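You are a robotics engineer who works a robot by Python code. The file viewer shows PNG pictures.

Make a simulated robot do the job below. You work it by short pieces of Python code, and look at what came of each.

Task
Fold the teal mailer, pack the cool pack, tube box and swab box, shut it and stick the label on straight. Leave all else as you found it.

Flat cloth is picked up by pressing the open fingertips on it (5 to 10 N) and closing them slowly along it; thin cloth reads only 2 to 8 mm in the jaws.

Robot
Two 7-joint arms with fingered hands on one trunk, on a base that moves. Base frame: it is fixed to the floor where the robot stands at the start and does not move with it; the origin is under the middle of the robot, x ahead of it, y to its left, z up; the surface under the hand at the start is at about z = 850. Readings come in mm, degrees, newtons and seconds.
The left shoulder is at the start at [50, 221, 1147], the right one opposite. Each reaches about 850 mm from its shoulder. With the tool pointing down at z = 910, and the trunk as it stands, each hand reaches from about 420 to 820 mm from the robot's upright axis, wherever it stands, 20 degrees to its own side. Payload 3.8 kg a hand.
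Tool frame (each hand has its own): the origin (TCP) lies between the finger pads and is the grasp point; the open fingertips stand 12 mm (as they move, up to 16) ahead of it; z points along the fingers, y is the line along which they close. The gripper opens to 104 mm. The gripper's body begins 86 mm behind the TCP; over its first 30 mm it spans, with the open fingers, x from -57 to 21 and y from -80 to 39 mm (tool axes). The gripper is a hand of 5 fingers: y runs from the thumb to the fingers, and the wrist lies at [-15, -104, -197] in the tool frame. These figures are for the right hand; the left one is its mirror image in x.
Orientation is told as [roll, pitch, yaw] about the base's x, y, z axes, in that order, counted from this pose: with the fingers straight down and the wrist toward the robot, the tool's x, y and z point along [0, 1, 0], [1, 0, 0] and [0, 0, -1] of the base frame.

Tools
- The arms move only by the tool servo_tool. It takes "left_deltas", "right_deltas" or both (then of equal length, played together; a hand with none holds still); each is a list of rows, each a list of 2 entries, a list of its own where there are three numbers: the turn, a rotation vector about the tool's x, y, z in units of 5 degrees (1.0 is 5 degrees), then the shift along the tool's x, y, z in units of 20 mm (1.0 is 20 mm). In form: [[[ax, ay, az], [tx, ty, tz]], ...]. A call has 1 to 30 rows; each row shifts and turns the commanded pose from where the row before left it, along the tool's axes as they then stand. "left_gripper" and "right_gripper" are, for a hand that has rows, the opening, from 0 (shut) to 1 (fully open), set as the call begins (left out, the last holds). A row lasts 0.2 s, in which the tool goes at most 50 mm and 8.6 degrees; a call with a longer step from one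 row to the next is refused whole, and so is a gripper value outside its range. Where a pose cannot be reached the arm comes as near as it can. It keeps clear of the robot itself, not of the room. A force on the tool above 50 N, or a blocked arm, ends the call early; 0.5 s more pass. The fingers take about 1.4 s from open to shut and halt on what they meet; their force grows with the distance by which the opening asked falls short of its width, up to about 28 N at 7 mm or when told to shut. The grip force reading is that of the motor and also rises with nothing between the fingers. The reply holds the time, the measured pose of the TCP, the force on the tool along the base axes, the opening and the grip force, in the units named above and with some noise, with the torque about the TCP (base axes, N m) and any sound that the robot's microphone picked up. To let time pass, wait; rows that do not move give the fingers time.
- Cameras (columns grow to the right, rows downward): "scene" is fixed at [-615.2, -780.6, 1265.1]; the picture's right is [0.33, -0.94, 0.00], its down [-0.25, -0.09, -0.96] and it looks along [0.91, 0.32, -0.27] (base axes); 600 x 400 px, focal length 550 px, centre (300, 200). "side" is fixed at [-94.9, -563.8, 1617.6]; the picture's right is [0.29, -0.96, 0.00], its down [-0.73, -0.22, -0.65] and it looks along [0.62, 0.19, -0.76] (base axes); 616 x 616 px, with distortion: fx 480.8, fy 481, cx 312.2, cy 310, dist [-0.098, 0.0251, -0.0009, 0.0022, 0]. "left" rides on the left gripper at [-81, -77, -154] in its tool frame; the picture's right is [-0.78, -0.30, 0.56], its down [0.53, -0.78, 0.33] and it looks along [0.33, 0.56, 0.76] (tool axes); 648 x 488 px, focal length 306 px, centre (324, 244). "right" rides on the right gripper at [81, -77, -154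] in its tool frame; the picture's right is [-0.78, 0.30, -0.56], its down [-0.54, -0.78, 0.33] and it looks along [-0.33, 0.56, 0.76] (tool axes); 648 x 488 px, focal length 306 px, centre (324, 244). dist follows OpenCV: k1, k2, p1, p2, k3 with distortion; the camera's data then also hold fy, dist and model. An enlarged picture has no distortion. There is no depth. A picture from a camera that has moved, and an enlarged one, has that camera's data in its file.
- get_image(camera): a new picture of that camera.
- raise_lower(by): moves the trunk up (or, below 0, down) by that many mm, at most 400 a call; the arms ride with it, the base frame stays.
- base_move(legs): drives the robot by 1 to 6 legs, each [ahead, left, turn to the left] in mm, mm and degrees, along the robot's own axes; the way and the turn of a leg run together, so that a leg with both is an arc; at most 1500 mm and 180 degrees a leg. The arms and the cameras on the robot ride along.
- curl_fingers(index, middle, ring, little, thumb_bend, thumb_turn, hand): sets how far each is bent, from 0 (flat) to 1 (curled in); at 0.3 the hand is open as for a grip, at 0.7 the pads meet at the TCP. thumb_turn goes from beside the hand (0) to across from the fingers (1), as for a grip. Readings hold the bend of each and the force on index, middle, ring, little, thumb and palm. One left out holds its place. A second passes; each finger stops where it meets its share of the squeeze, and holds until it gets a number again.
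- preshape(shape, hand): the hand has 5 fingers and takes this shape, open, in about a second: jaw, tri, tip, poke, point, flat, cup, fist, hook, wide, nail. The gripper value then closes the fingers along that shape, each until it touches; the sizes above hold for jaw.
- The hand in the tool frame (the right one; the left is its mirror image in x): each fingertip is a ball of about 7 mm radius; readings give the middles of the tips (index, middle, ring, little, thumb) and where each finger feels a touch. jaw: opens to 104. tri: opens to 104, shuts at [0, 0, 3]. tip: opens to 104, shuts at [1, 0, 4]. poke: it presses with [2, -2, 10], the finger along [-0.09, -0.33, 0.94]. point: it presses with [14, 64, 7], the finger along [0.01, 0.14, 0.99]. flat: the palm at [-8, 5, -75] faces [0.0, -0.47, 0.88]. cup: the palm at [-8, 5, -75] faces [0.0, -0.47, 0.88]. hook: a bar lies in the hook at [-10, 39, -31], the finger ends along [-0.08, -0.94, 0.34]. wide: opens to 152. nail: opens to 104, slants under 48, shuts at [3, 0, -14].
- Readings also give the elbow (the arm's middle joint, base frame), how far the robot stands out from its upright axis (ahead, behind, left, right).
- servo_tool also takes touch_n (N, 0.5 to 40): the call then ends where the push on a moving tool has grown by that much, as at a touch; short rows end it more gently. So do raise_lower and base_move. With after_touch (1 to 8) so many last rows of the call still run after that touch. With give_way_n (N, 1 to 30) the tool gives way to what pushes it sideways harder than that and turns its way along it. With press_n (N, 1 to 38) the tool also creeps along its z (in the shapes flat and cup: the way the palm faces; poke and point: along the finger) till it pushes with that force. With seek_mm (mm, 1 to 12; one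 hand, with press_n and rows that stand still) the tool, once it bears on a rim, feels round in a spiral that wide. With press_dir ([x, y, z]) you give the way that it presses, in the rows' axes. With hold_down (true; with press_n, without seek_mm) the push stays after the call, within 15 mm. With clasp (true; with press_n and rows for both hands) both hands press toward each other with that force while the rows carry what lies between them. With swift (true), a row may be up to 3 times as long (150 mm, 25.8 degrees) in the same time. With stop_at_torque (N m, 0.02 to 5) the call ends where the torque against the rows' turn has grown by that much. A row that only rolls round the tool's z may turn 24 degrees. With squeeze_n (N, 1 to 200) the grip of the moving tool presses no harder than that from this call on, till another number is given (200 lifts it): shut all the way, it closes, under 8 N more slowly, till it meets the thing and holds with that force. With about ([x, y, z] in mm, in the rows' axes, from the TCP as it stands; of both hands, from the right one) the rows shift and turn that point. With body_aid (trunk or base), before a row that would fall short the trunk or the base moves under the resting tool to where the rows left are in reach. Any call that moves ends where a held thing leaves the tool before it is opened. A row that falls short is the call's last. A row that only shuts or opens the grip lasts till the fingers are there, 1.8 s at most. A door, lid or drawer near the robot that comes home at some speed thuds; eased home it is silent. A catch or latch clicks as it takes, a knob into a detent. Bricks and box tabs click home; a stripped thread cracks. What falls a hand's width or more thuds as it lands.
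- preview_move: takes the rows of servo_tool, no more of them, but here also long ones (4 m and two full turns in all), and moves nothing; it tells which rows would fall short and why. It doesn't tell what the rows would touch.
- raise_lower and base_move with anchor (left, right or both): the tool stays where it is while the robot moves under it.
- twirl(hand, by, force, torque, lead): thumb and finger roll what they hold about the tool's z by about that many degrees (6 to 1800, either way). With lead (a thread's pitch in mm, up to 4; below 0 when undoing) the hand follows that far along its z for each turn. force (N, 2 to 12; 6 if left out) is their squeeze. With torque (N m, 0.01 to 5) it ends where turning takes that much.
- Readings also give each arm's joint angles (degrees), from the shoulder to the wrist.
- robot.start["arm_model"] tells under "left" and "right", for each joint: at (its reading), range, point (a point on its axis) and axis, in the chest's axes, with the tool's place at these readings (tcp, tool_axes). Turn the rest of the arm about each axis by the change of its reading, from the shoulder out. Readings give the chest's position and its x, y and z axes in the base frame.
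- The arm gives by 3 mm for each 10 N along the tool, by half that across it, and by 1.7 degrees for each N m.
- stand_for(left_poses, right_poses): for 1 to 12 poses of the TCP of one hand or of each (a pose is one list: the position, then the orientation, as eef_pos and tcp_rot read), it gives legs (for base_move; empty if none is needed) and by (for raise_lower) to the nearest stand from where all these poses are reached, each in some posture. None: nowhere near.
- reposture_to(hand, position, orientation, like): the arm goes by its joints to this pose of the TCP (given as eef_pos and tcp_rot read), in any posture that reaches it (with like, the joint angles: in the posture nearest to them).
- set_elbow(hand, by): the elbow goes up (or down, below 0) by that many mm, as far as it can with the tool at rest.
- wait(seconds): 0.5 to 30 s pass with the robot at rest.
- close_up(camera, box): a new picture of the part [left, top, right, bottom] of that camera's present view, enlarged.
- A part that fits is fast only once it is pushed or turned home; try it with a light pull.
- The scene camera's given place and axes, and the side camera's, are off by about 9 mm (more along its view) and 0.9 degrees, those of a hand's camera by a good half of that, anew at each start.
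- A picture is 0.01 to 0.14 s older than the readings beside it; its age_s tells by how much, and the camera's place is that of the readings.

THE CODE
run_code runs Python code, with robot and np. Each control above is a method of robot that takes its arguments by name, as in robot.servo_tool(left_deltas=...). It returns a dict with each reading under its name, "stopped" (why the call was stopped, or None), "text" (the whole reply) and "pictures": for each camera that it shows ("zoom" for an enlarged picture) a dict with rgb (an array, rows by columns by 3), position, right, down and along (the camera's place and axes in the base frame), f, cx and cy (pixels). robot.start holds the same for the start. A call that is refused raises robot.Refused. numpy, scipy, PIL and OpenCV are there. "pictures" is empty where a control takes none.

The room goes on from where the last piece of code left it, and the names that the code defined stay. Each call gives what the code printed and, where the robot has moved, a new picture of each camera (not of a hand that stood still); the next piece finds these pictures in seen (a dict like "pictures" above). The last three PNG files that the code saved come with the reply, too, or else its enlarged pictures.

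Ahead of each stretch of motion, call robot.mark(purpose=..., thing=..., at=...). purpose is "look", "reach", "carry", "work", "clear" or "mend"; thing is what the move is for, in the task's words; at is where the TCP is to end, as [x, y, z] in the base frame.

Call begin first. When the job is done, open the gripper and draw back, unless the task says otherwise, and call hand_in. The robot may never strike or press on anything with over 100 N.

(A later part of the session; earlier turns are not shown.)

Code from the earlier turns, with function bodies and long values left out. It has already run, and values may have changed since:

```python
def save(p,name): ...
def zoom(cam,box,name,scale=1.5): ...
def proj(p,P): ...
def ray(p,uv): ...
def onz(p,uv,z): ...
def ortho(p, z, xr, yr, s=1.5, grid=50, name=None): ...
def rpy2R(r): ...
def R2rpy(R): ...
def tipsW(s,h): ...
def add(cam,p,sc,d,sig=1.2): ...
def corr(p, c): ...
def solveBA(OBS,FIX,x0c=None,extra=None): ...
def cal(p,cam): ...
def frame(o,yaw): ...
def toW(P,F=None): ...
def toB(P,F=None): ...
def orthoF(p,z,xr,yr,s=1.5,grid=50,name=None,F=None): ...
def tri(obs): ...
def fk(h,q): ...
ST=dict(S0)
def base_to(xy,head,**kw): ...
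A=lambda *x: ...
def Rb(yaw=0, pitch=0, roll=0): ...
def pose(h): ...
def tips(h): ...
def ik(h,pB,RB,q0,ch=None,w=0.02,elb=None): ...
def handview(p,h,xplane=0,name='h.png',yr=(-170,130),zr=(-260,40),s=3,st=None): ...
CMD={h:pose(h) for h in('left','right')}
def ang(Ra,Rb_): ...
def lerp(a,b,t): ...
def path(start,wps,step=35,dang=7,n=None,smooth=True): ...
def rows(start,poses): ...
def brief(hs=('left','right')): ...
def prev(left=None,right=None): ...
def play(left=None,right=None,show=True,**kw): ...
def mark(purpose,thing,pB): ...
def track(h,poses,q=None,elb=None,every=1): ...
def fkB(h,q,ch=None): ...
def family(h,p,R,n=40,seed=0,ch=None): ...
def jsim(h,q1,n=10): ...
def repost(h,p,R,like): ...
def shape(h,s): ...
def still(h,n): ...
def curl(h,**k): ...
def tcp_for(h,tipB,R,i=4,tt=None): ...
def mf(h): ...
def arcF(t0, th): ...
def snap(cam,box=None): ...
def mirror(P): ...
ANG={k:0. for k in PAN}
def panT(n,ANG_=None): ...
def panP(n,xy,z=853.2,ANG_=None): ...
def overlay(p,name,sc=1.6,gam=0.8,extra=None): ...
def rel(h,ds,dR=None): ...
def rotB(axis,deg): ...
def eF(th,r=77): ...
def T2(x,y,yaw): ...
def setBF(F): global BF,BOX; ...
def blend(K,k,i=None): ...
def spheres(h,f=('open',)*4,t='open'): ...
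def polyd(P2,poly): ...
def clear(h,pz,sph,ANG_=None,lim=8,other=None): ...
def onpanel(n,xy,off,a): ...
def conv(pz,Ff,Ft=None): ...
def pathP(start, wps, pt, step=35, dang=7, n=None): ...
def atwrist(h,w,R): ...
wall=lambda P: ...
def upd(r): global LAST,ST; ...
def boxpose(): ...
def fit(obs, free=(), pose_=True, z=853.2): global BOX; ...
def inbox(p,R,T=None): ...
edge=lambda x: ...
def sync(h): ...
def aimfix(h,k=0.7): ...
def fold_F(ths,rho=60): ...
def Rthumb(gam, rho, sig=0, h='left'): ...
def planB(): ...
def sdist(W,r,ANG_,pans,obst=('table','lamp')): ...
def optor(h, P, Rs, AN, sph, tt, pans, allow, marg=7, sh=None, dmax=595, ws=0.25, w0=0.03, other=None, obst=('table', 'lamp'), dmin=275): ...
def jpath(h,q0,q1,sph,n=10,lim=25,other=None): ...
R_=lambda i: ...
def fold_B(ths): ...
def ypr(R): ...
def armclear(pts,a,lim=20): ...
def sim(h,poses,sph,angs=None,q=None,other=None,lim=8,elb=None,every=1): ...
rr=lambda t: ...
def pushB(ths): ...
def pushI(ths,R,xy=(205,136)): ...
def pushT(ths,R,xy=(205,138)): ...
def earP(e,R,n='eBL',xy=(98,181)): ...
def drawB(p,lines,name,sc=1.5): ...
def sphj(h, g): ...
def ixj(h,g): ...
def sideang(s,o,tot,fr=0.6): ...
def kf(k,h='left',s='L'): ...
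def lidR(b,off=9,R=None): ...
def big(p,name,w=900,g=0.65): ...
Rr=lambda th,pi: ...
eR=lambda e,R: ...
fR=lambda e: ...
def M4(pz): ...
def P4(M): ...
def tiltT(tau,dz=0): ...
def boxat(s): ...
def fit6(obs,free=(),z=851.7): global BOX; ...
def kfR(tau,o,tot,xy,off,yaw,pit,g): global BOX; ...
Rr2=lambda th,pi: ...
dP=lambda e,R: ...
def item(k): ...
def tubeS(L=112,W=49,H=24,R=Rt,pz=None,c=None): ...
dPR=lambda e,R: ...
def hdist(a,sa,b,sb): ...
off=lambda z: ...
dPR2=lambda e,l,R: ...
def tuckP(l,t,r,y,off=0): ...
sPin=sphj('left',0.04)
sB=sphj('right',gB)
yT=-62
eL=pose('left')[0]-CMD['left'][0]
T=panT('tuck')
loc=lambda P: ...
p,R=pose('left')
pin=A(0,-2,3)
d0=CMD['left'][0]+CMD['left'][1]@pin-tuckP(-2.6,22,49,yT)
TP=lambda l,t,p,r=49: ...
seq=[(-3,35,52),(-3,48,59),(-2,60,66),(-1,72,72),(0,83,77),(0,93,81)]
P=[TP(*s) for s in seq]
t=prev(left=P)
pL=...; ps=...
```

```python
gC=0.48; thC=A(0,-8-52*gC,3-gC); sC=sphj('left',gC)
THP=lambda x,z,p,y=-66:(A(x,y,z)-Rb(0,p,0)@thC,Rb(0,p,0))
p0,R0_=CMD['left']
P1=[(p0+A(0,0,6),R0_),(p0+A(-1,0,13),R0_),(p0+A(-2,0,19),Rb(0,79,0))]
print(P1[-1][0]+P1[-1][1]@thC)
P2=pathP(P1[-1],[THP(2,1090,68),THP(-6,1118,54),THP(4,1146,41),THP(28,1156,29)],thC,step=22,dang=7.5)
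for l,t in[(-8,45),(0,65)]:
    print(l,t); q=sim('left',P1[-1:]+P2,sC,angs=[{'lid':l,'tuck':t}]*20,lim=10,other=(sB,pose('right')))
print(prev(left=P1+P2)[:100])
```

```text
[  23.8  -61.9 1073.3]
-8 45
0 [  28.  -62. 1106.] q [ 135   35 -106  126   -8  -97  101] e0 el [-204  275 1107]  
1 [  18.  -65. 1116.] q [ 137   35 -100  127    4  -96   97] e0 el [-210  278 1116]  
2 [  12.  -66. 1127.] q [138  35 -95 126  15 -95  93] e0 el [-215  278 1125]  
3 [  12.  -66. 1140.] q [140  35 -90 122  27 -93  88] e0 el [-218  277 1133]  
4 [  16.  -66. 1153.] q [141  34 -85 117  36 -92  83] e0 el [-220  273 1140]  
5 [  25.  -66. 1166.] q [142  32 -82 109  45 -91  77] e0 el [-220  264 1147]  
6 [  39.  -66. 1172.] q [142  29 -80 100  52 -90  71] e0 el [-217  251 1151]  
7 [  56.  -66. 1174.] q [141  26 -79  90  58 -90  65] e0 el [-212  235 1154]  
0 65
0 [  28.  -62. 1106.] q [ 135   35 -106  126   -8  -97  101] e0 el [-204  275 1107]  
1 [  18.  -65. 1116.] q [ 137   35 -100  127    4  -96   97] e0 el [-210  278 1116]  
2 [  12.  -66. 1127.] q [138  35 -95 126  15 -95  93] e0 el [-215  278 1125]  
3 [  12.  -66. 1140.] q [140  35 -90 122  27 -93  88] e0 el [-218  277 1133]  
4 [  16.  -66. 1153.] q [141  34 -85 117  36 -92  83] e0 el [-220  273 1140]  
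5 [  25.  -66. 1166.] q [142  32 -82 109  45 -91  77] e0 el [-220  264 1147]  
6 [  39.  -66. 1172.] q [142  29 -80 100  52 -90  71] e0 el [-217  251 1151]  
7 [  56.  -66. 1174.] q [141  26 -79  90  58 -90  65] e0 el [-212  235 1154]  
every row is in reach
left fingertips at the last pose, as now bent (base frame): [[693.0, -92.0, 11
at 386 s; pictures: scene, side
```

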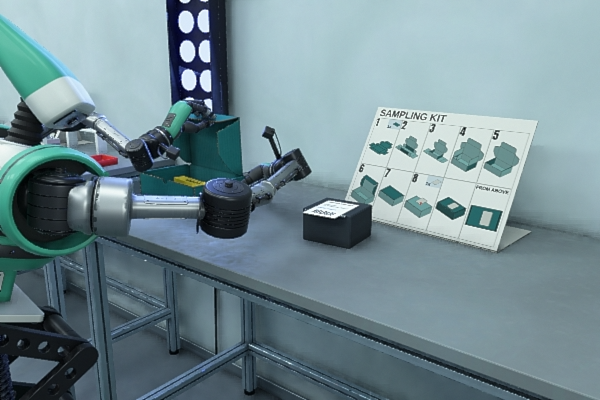

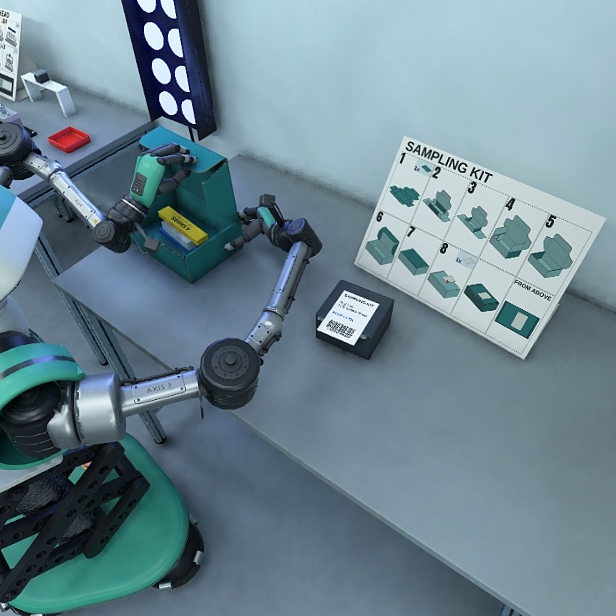

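```python
mark('reach','tuck flap and lid',P2[-1][0])
r=play(left=still('left',1)+P1+P2,left_gripper=gC)
ANG.update(lid=-3,tuck=55)
ps=snap('side',[100,60,300,350]); overlay(ps,'b.png',1.5)
pL=snap('left'); overlay(pL,'c.png',1.5)
pS=snap('scene',[130,60,290,230]); overlay(pS,'a.png',1.8)
```

```text
left p [  57.5  -65.1 1170.6] ypr [-0.1 28.6 -0.3] err [ 1.9  0.9 -3.6] 0.5 F [0.6 0.2 0.1] w 50.7 ff [0.0, 0.0, 0.1, 0.0, 0.0, 0.0]
   q [141.6, 26.6, -79.9, 90.5, 58.8, -89.0, 65.0] elbow [-213.9  238.7 1153.3]
  > left joints allow a turn about the tool's z of: [120.0, -90.0]
at 391 s; pictures: scene, left, side, b.png, c.png, a.png
```

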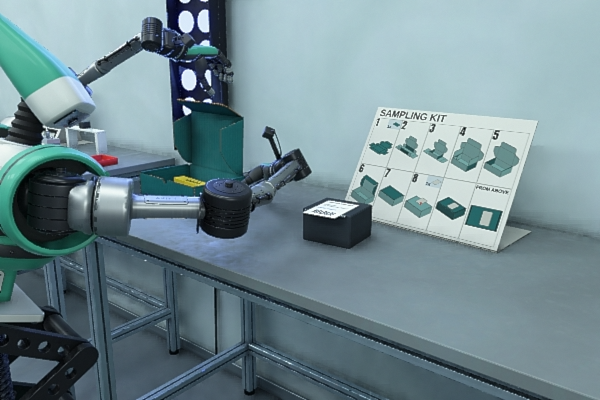

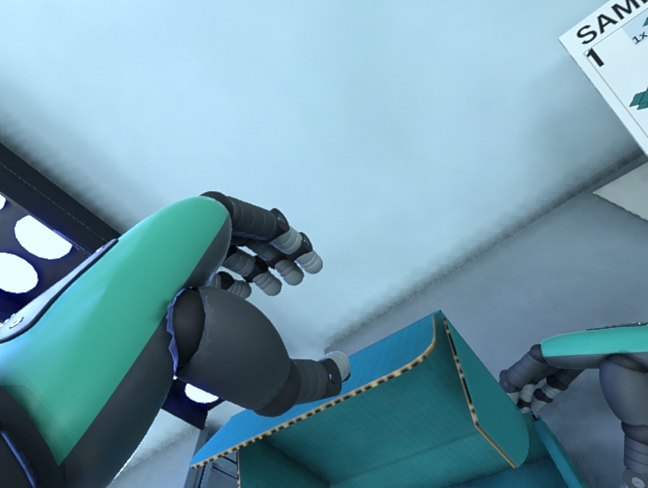

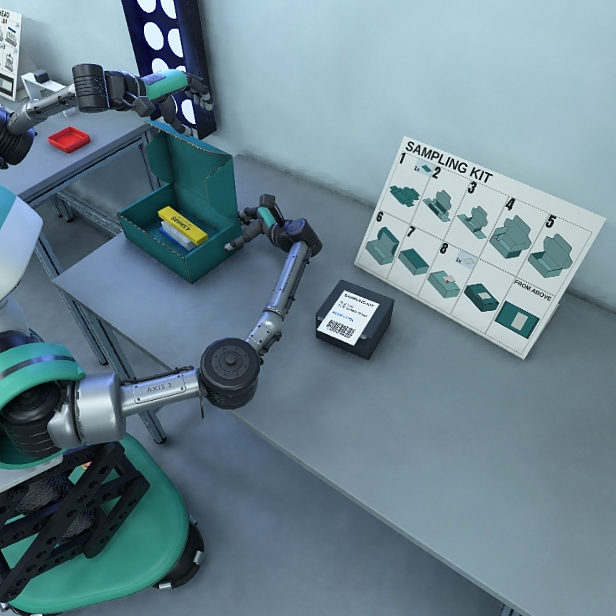

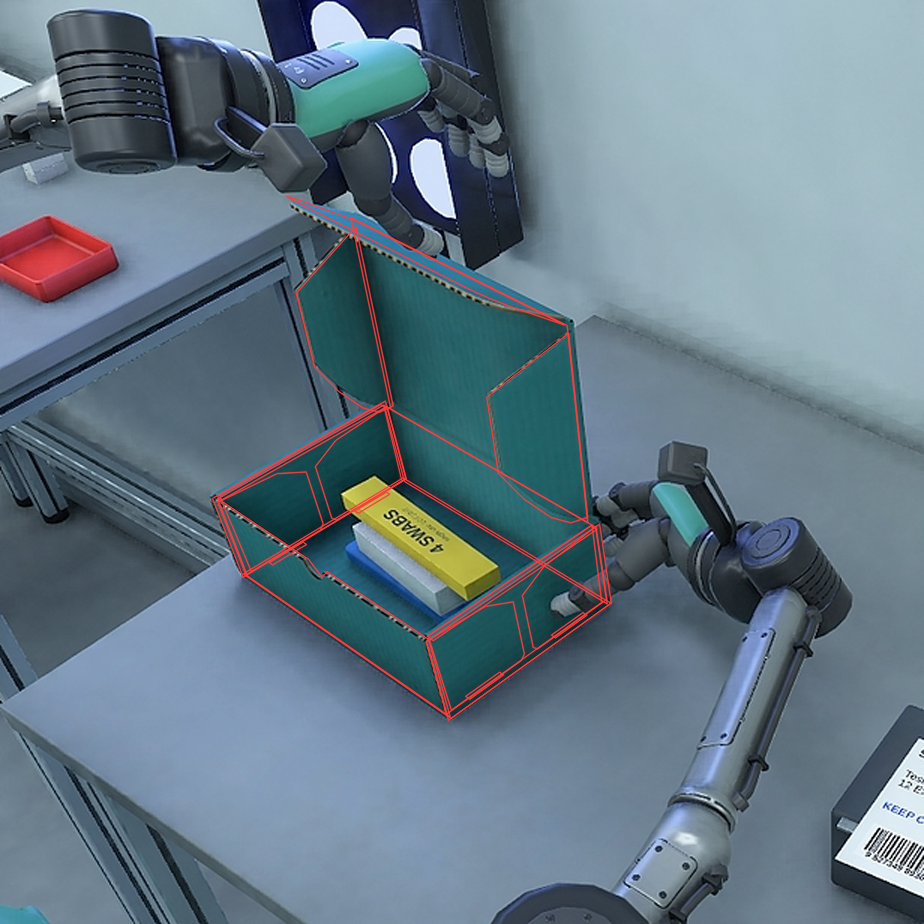

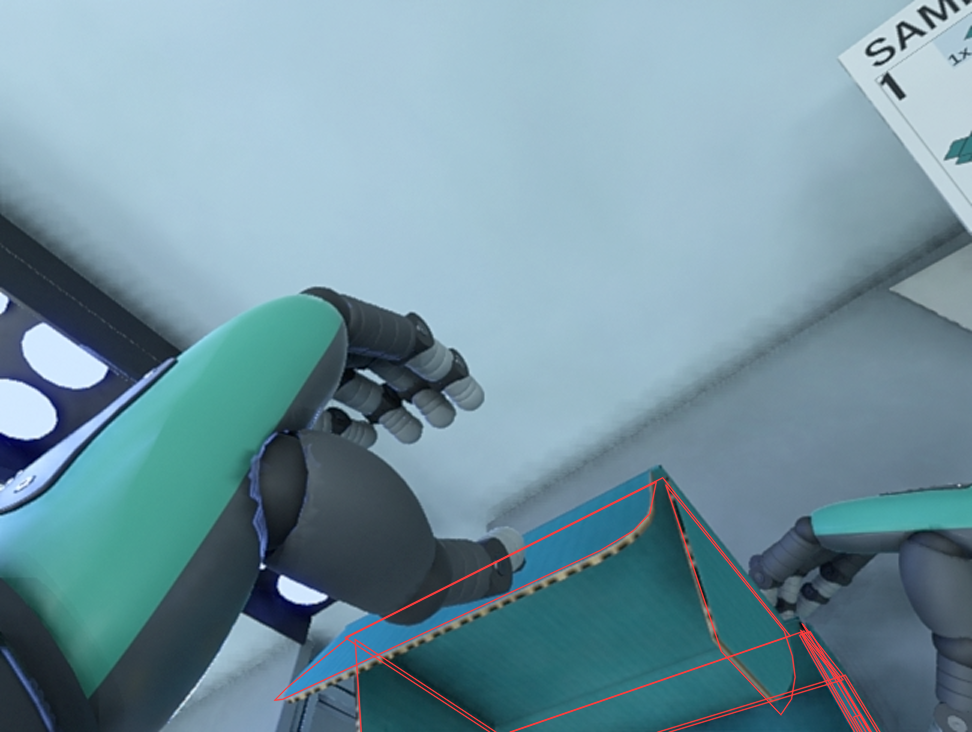

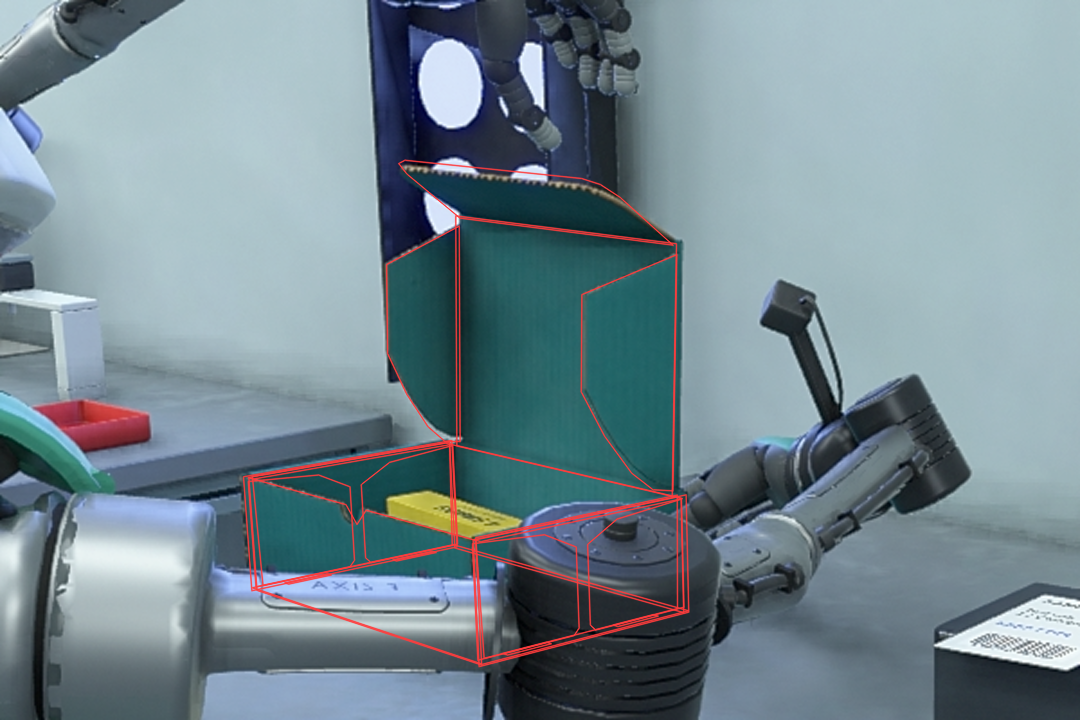

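```python
ANG.update(lid=-3.5,tuck=57)
eL=A(0.5,0.5,-2.0); yC=-68
CP=lambda l,t,r,p,off:(tuckP(l,t,r,yC,off)-Rb(0,p,0)@thC-eL,Rb(0,p,0))
seq=[(-3.5,57,54,24,20),(-3.5,57,54,21,9),(2,64,53,21,8),(10,72,52,22,7),(18,77,50,22,6.5),(26,81,49,23,6),(34,85,47,24,6),(41,90,46,25,5.5),(47,95,45,25,5),(52,100,44,26,5),(56,104,43,26,4.5)]
P=[CP(*s) for s in seq]
q=sim('left',P,sC,angs=[{'lid':s[0],'tuck':s[1]} for s in seq],lim=9,other=(sB,pose('right')))
print([round(float(np.linalg.norm(a[0]-b[0]))) for a,b in zip([CMD['left']]+P,P)])
t=prev(left=P); print(t[:100])
print([clear('right',pose('right'),sB,{**ANG,'lid':l,'tuck':100},15,None) for l in(20,40,60,90)])
if t.startswith('every'):
    mark('work','lid',P[-1][0])
    r=play(left=P); brief(('right',))
    ANG.update(lid=56,tuck=104)
    ps=snap('side',[105,160,265,300]); overlay(ps,'b.png',1.6)
    pL=snap('left'); overlay(pL,'c.png',1.5)
    pR=snap('right'); overlay(pR,'a.png',1.5)
```

```text
0 [  89.  -68. 1154.] q [139  23 -81  82  60 -87  61] e0 el [-204  219 1149]  
1 [  83.  -68. 1144.] q [139  23 -80  82  63 -88  60] e0 el [-203  218 1147] t2~tuck-:2 
2 [  61.  -68. 1134.] q [139  25 -80  88  63 -90  64] e0 el [-205  230 1145] t2~tuck-:1 
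3 [  33.  -68. 1117.] q [138  29 -80  97  62 -93  70] e0 el [-208  245 1140] t2~tuck-:0 
4 [  11.  -68. 1100.] q [138  30 -80 104  62 -95  74] e0 el [-209  254 1136] t2~tuck-:-0 
5 [  -8.  -68. 1081.] q [137  32 -80 110  61 -96  78] e0 el [-210  262 1131] t2~tuck-:-1 
6 [ -23.  -68. 1061.] q [136  33 -81 116  60 -97  82] e0 el [-210  267 1126] t2~tuck-:-1 
7 [ -34.  -68. 1041.] q [135  34 -83 121  58 -98  86] e0 el [-209  271 1120] i3~lid-:8 m3~lid-:8 t2~tuck-:-2 
8 [ -39.  -68. 1023.] q [134  35 -84 123  56 -98  88] e0 el [-207  273 1114] i3~lid-:7 m3~lid-:7 t2~tuck-:-2 
9 [ -42.  -68. 1009.] q [133  35 -85 126  54 -98  91] e0 el [-205  274 1109] i3~lid-:6 m3~lid-:6 r3~lid-:9 t2~tuck-:-3 
10 [-42. -68. 998.] q [132  35 -86 127  52 -98  92] e0 el [-204  274 1105] i3~lid-:5 m3~lid-:6 r3~lid-:8 t2~tuck-:-4 
[39, 12, 25, 32, 28, 27, 25, 22, 19, 15, 11]
every row is in reach
left fingertips at the last pose, as now bent (base frame): [[626.0, -67.0, 10
['i2~B-:7 i3~B-:0 m3~B-:5 r3~B-:13 i2~lid-:8 i3~lid-:9 i2~eBR+:13 i3~eBR+:14 i2~oR+:13 t2~oR-:13 i2~bR+:15 i2~iR-:14 i3~iR-:15 i2~dR+:12 i3~dR+:12', 'i2~B-:7 i3~B-:0 m3~B-:5 r3~B-:13 i2~lid-:9 i3~lid-:9 i2~eBR+:13 i3~eBR+:14 i2~oR+:13 t2~oR-:13 i2~bR+:15 i2~iR-:14 i3~iR-:15 i2~dR+:13 i3~dR+:13', 'i2~B-:7 i3~B-:0 m3~B-:5 r3~B-:13 i2~lid-:9 i3~lid-:10 i2~eBR+:13 i3~eBR+:14 i2~oR+:13 t2~oR-:13 i2~bR+:15 i2~iR-:14 i3~iR-:15 i2~dR+:13 i3~dR+:13', 'i2~B-:7 i3~B-:0 m3~B-:5 r3~B-:13 i2~lid+:9 i3~lid+:9 i2~eBR+:13 i3~eBR+:14 i2~oR+:13 t2~oR-:13 i2~bR+:15 i2~iR-:14 i3~iR-:15 i2~dR+:12 i3~dR+:13']
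left p [-43.1 -68.3 994.9] ypr [-0.2 25.7 -0.2] err [-0.7  0.2 -2.7] 0.5 F [-2.9 -0.3  2.2] w 52.0 ff [0.0, 0.0, 0.0, 0.1, 3.2, 0.0]
   q [132.0, 35.4, -86.4, 127.3, 52.6, -97.7, 92.1] elbow [-203.3  276.4 1104.3]
  > left_touch: [-, -, -, -, [-0.3, -30.7, 7.9]]
  > right_touch: [[7.1, 44.1, 5.7], -, -, -, -]
  > left joints allow a turn about the tool's z of: [250.0, -100.0]
right p [  58.4 -125.8  906.4] ypr [34.5  0.1 59.7] err [-0.3 -0.7  2. ] 0.6 F [ 3.7 -0.8  0.4] w 79.6 ff [3.3, 0.0, 0.0, 0.0, 0.0, 0.0]
   q [99.9, 30.7, -75.0, 61.1, 138.9, -64.9, -1.0] elbow [-237.8 -435.5  968.2]
  > left_touch: [-, -, -, -, [-0.3, -30.7, 7.9]]
  > right_touch: [[7.1, 44.1, 5.7], -, -, -, -]
  > left joints allow a turn about the tool's z of: [250.0, -100.0]
at 394 s; pictures: scene, left, side, b.png, c.png, a.png
```

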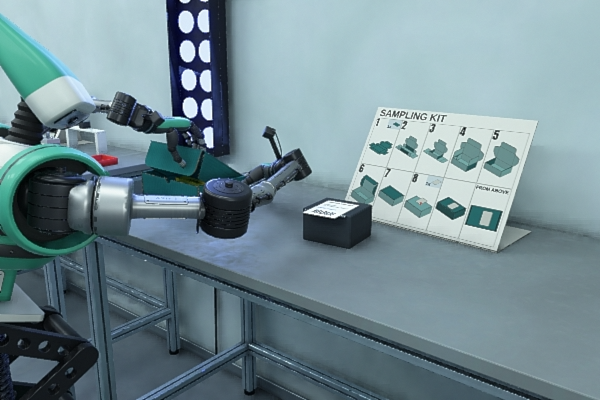

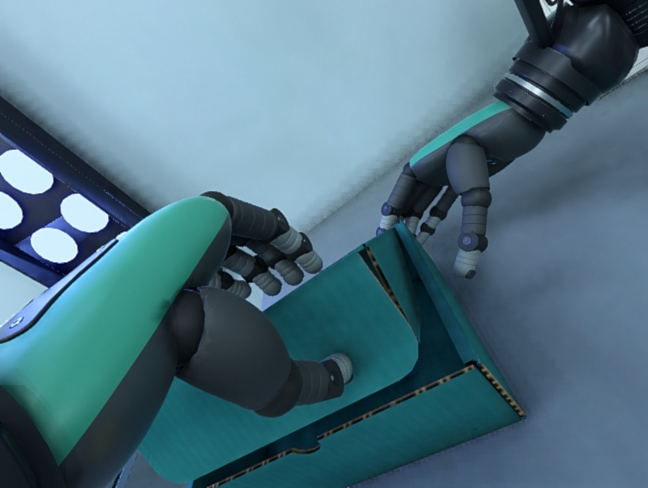

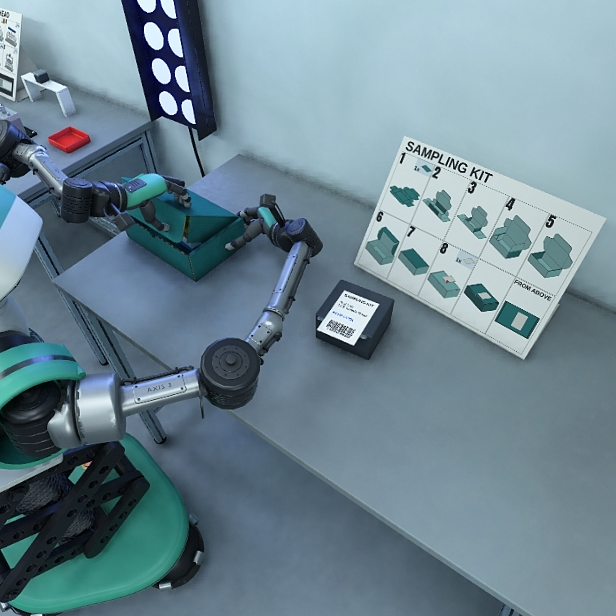

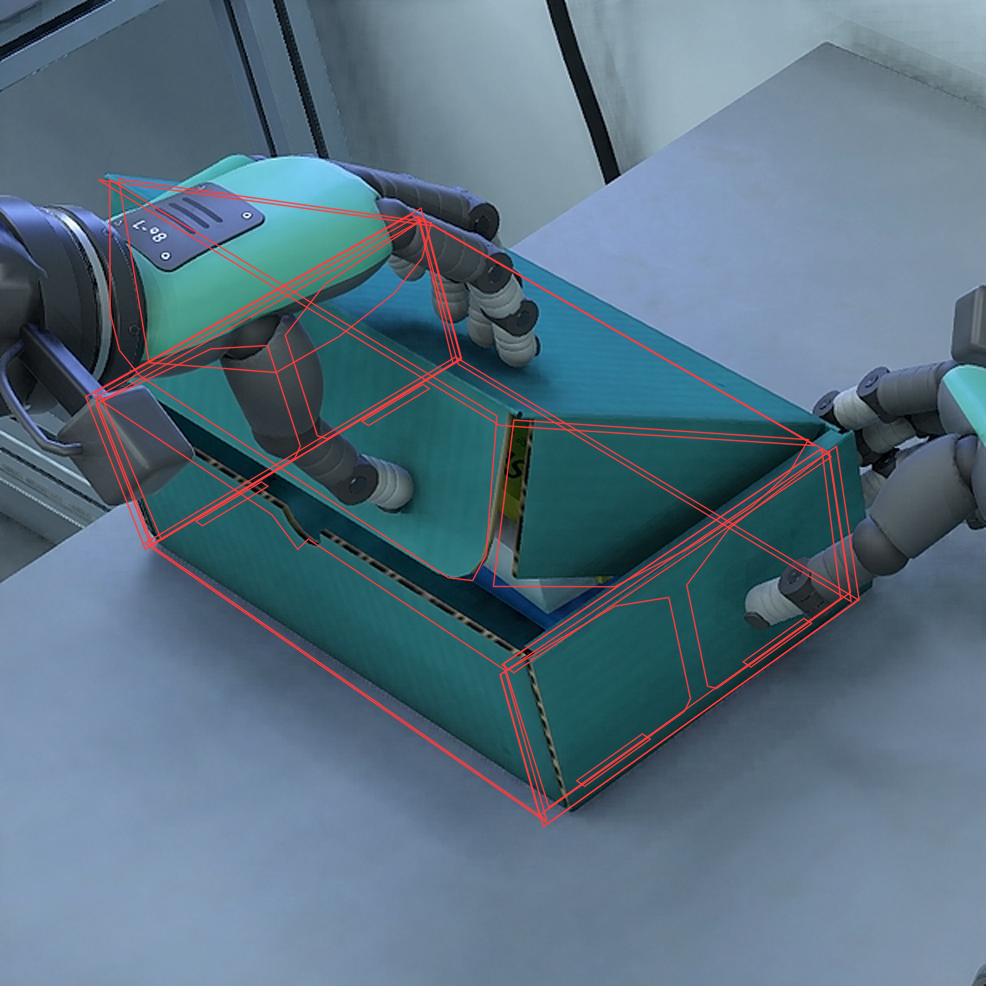

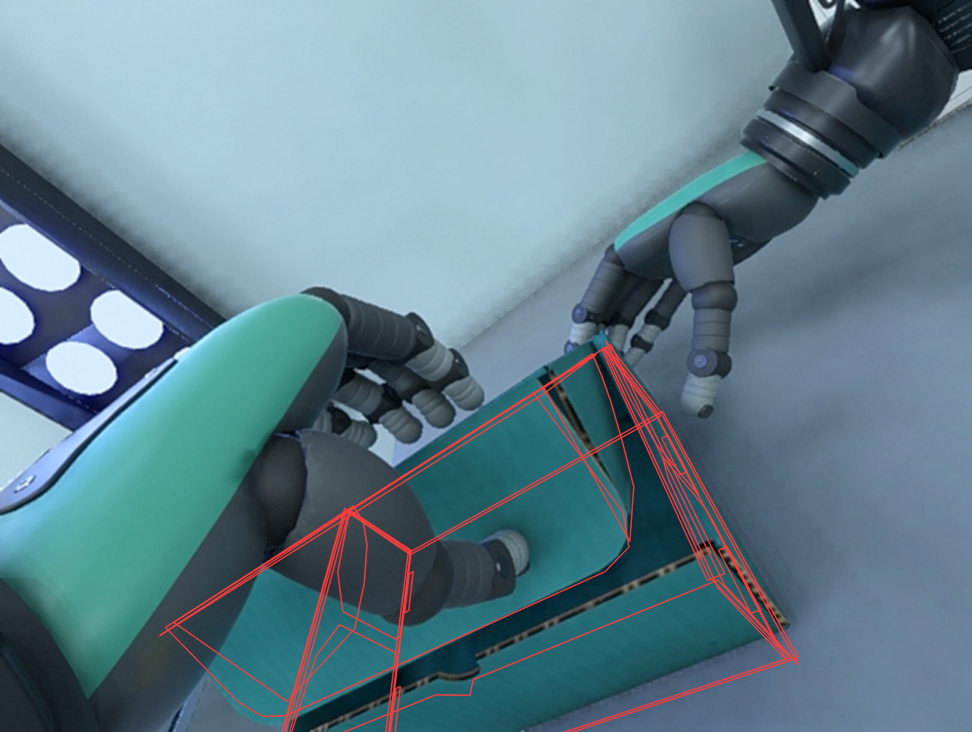

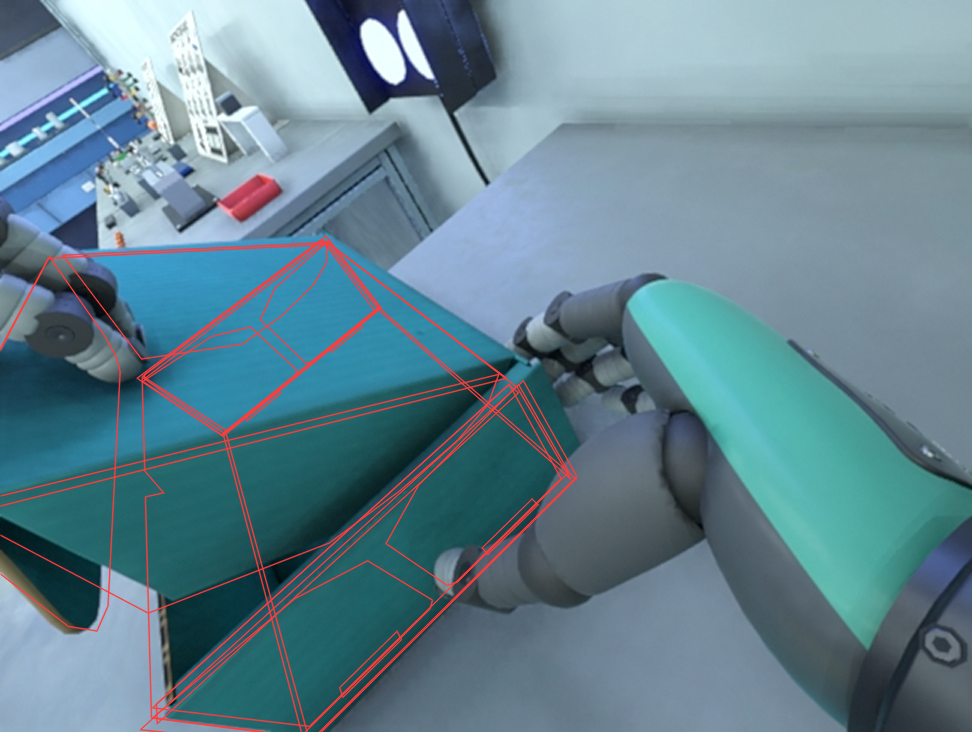

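```python
z1=snap('side',[110,175,250,290]); big(z1,'a.png',1200,0.6)
z2=snap('left',[130,200,560,488]); big(z2,'b.png',1296,0.6)
z3=snap('right',[0,280,240,488]); big(z3,'c.png',972,0.6)
```

```text
at 394 s; pictures: a.png, b.png, c.png
```

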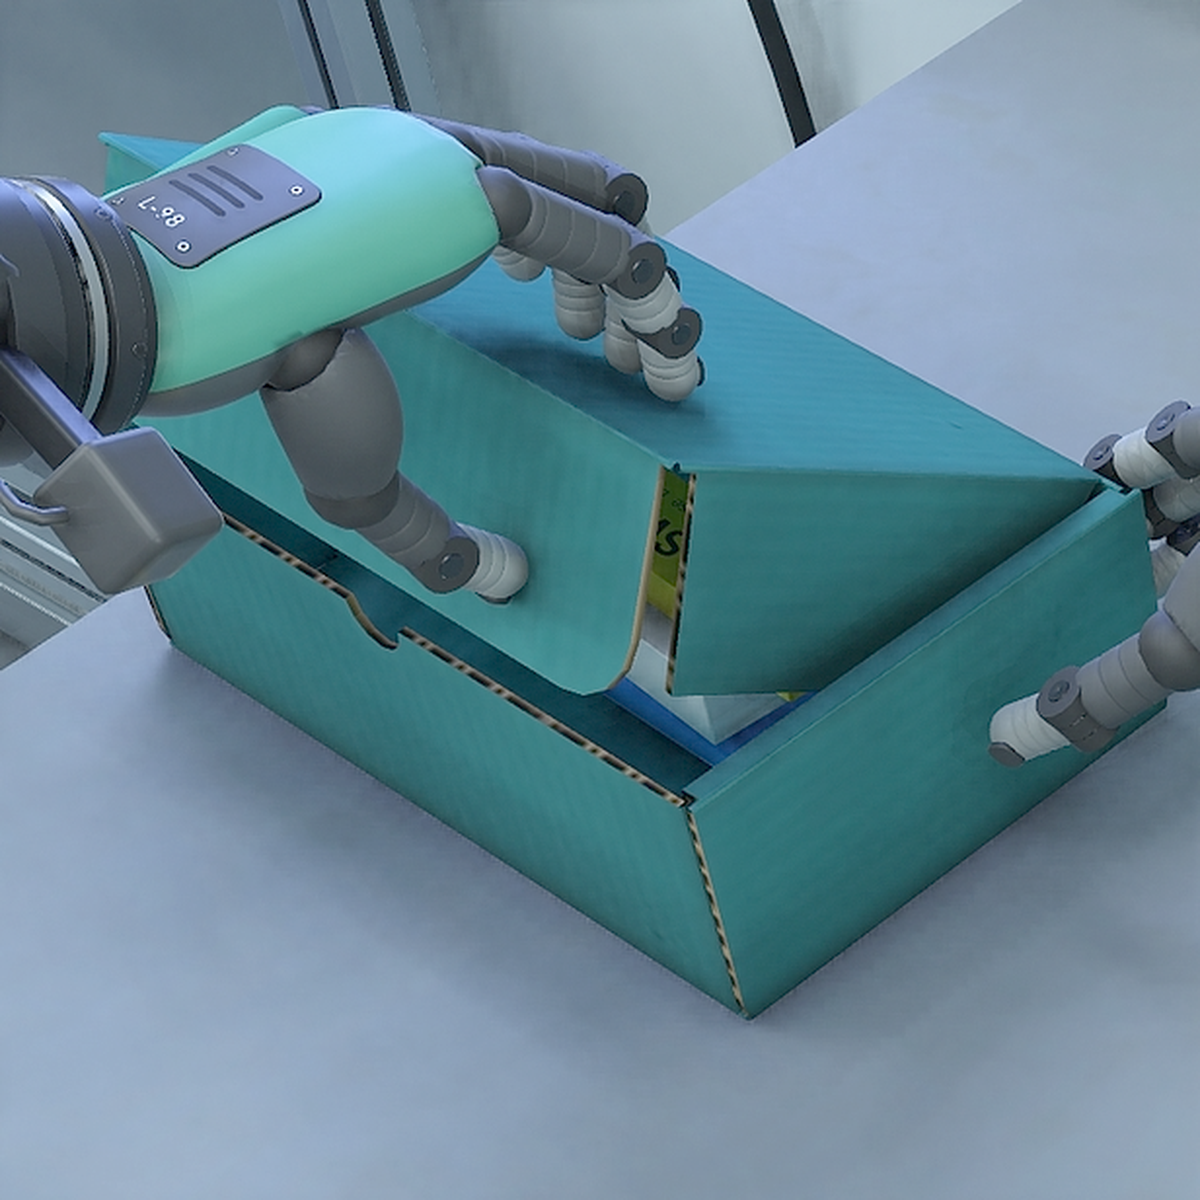

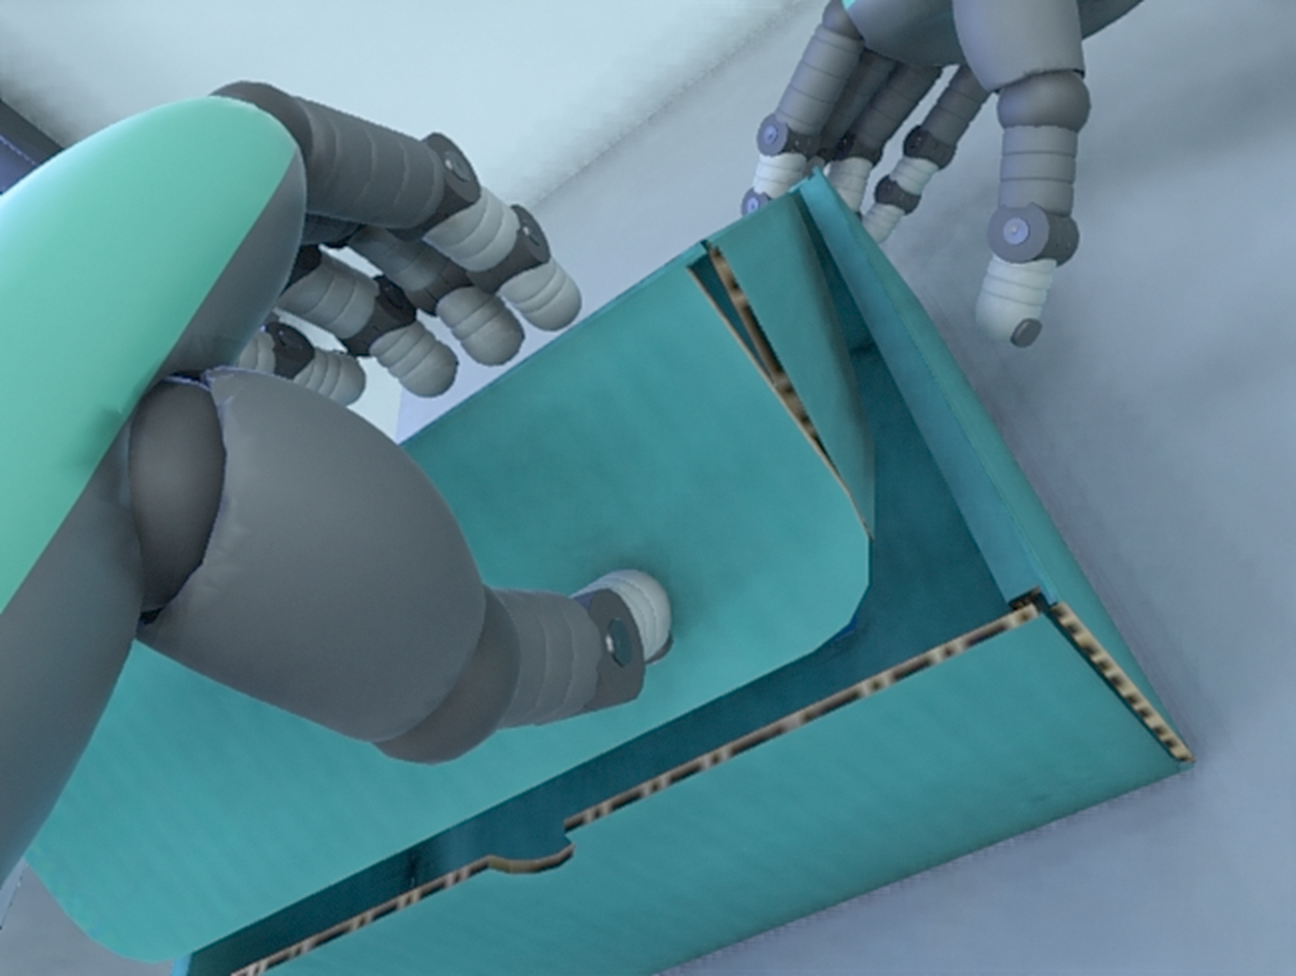

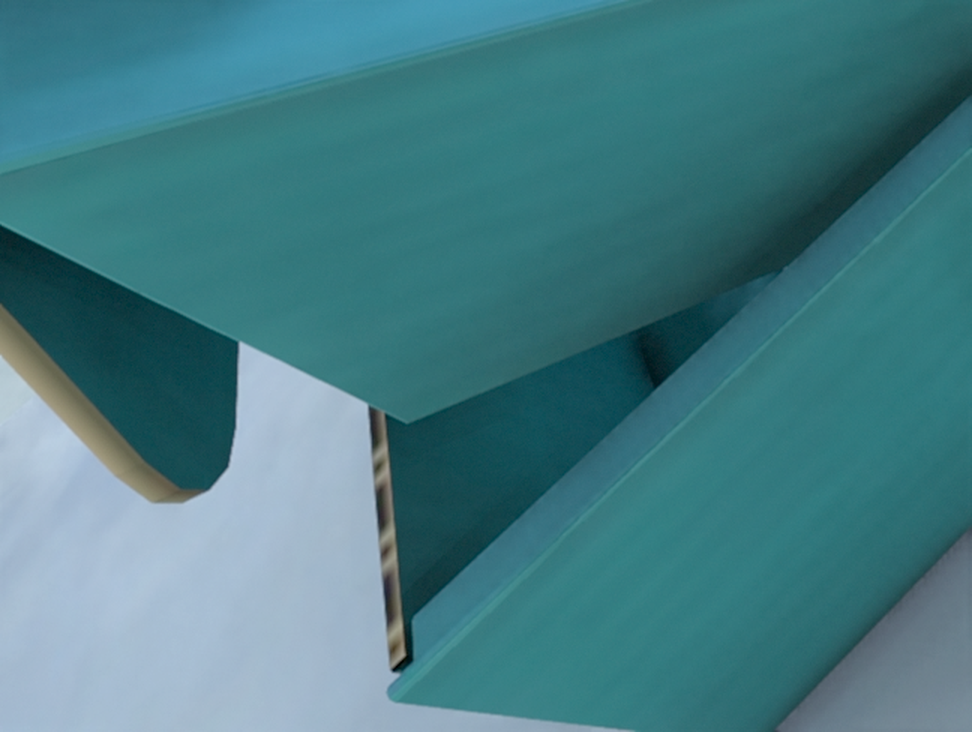

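```python
BOX=T2(5,0.5,1.5)
o1=(z1,1200/616,{('F',-159,-123.5):(684,803),('oR',-83.5,-126.5):(746,1013),('oL',-83.5,126.5):(170,637),('F',-159,11):(350,597),('F',-159,-11):(402,632),('lid',319,-115):(677,470),('lid',319,115):(103,138),('dR',289,-183):(670,692),('tuck',390,-91,850.2):(565,689),('oR',83.5,-126.5):(1166,703)})
o2=(z2,2.0,{('F',-159,-123.5):(1036,611),('oR',-83.5,-126.5):(1187,759),('F',-159,11):(490,861),('F',-159,-11):(568,825),('lid',319,-115):(704,246),('tuck',390,-91,850.2):(817,650)})
o3=(z3,1.5,{('F',-159,-123.5):(398,664),('dR',289,-183,850.2):(408,421),('tuck',390,-91,853.2):(229,465)})
for o in([o1],[o2],[o1,o2,o3]):
    fit(o,free=('lid','tuck','dR'),z=851.7)
    Bi=lambda P:(np.atleast_2d(P)-BOX[:3,3])@BOX[:3,:3]
    print('  tip outer',Bi(panP('tuck',(390,-91),850.2)))
for k,a,b in[('tuck tip',(565,689),(817,650)),('F TR',(684,803),(1036,611)),('notch',(402,632),(568,825)),('lid R',(677,470),(704,246))]:
    P,e=tri([(z1,np.array(a)*616/1200),(z2,np.array(b)/2)]); print(k,Bi(toB(P)),np.round(e,1))
P,e=tri([(z3,A(229,465)/1.5),(z2,A(817,650)/2)]); print(Bi(toB(P)),e)
overlay(z2,'b.png',2); overlay(z3,'c.png',1.5); overlay(z1,'a.png',1.8)
T=panT('tuck'); print('thumb on tuck',(tips('left')[4]-T[:3,3])@T[:3,:3]-A(319,0,851.7))
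T=panT('lid'); print('fingers on lid',(tips('left')[:4]-T[:3,3])@T[:3,:3]-A(158,0,851.7))
print(Bi(tips('right')))
```

```text
box [8.5 2.2 1.3] {'lid': np.float64(57.4), 'tuck': np.float64(95.8), 'dR': np.float64(100.9)} res px [-1. -1. -3.  6. -3.  5.  0. -4.  1. -6.  1. -2.  2. -0. -1.  1.  0.  3.  3. -3.]
  tip outer [[-87.  -91.  951.9]]
box [9.3 0.5 1.9] {'lid': np.float64(56.7), 'tuck': np.float64(93.6), 'dR': np.float64(100.9)} res px [-4. -6.  4.  7.  2. -1. -2.  0. -3. -0.  3.  0.]
  tip outer [[-89.1 -91.  955.1]]
box [ 7.6 -0.4  1.4] {'lid': np.float64(56.6), 'tuck': np.float64(94.3), 'dR': np.float64(100.9)} res px [  5.   5.   2.  12.  -1.  11.   4.   2.   4.  -0.   8.  -5.   6.  -2.   3.   0.  -1.   2.   7.   2.   4.   7.  12.  20.   2.   7.  -2.   9.   0.
   6.   6.   9.  15.  -2.  10.  -3.  -5. -20.]
  tip outer [[-88.2 -91.  955. ]]
tuck tip [[-87.  -90.6 955.2]] [1.2 1.9]
F TR [[ -82.9 -124.   931.7]] [0.9 1.4]
notch [[-85.7 -17.3 935.4]] [2.1 3. ]
lid R [[ -56.2 -116.9 1018.9]] [1.6 2.3]
[[-86.1 -91.2 952.6]] [9.745686509030659, 5.880768514949675]
thumb on tuck [ 49.1 -66.   -6.8]
fingers on lid [[128.8 -73.7  -7.4]
 [128.2 -57.3  -8.4]
 [131.4 -40.4 -10.1]
 [140.9 -23.7 -19.1]]
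[[  84.9  -94.3  909.7]
 [  87.7 -103.6  895.2]
 [  93.5 -112.2  882.9]
 [ 106.4 -128.3  876. ]
 [   7.3 -149.7  904.8]]
at 394 s; pictures: b.png, c.png, a.png
```

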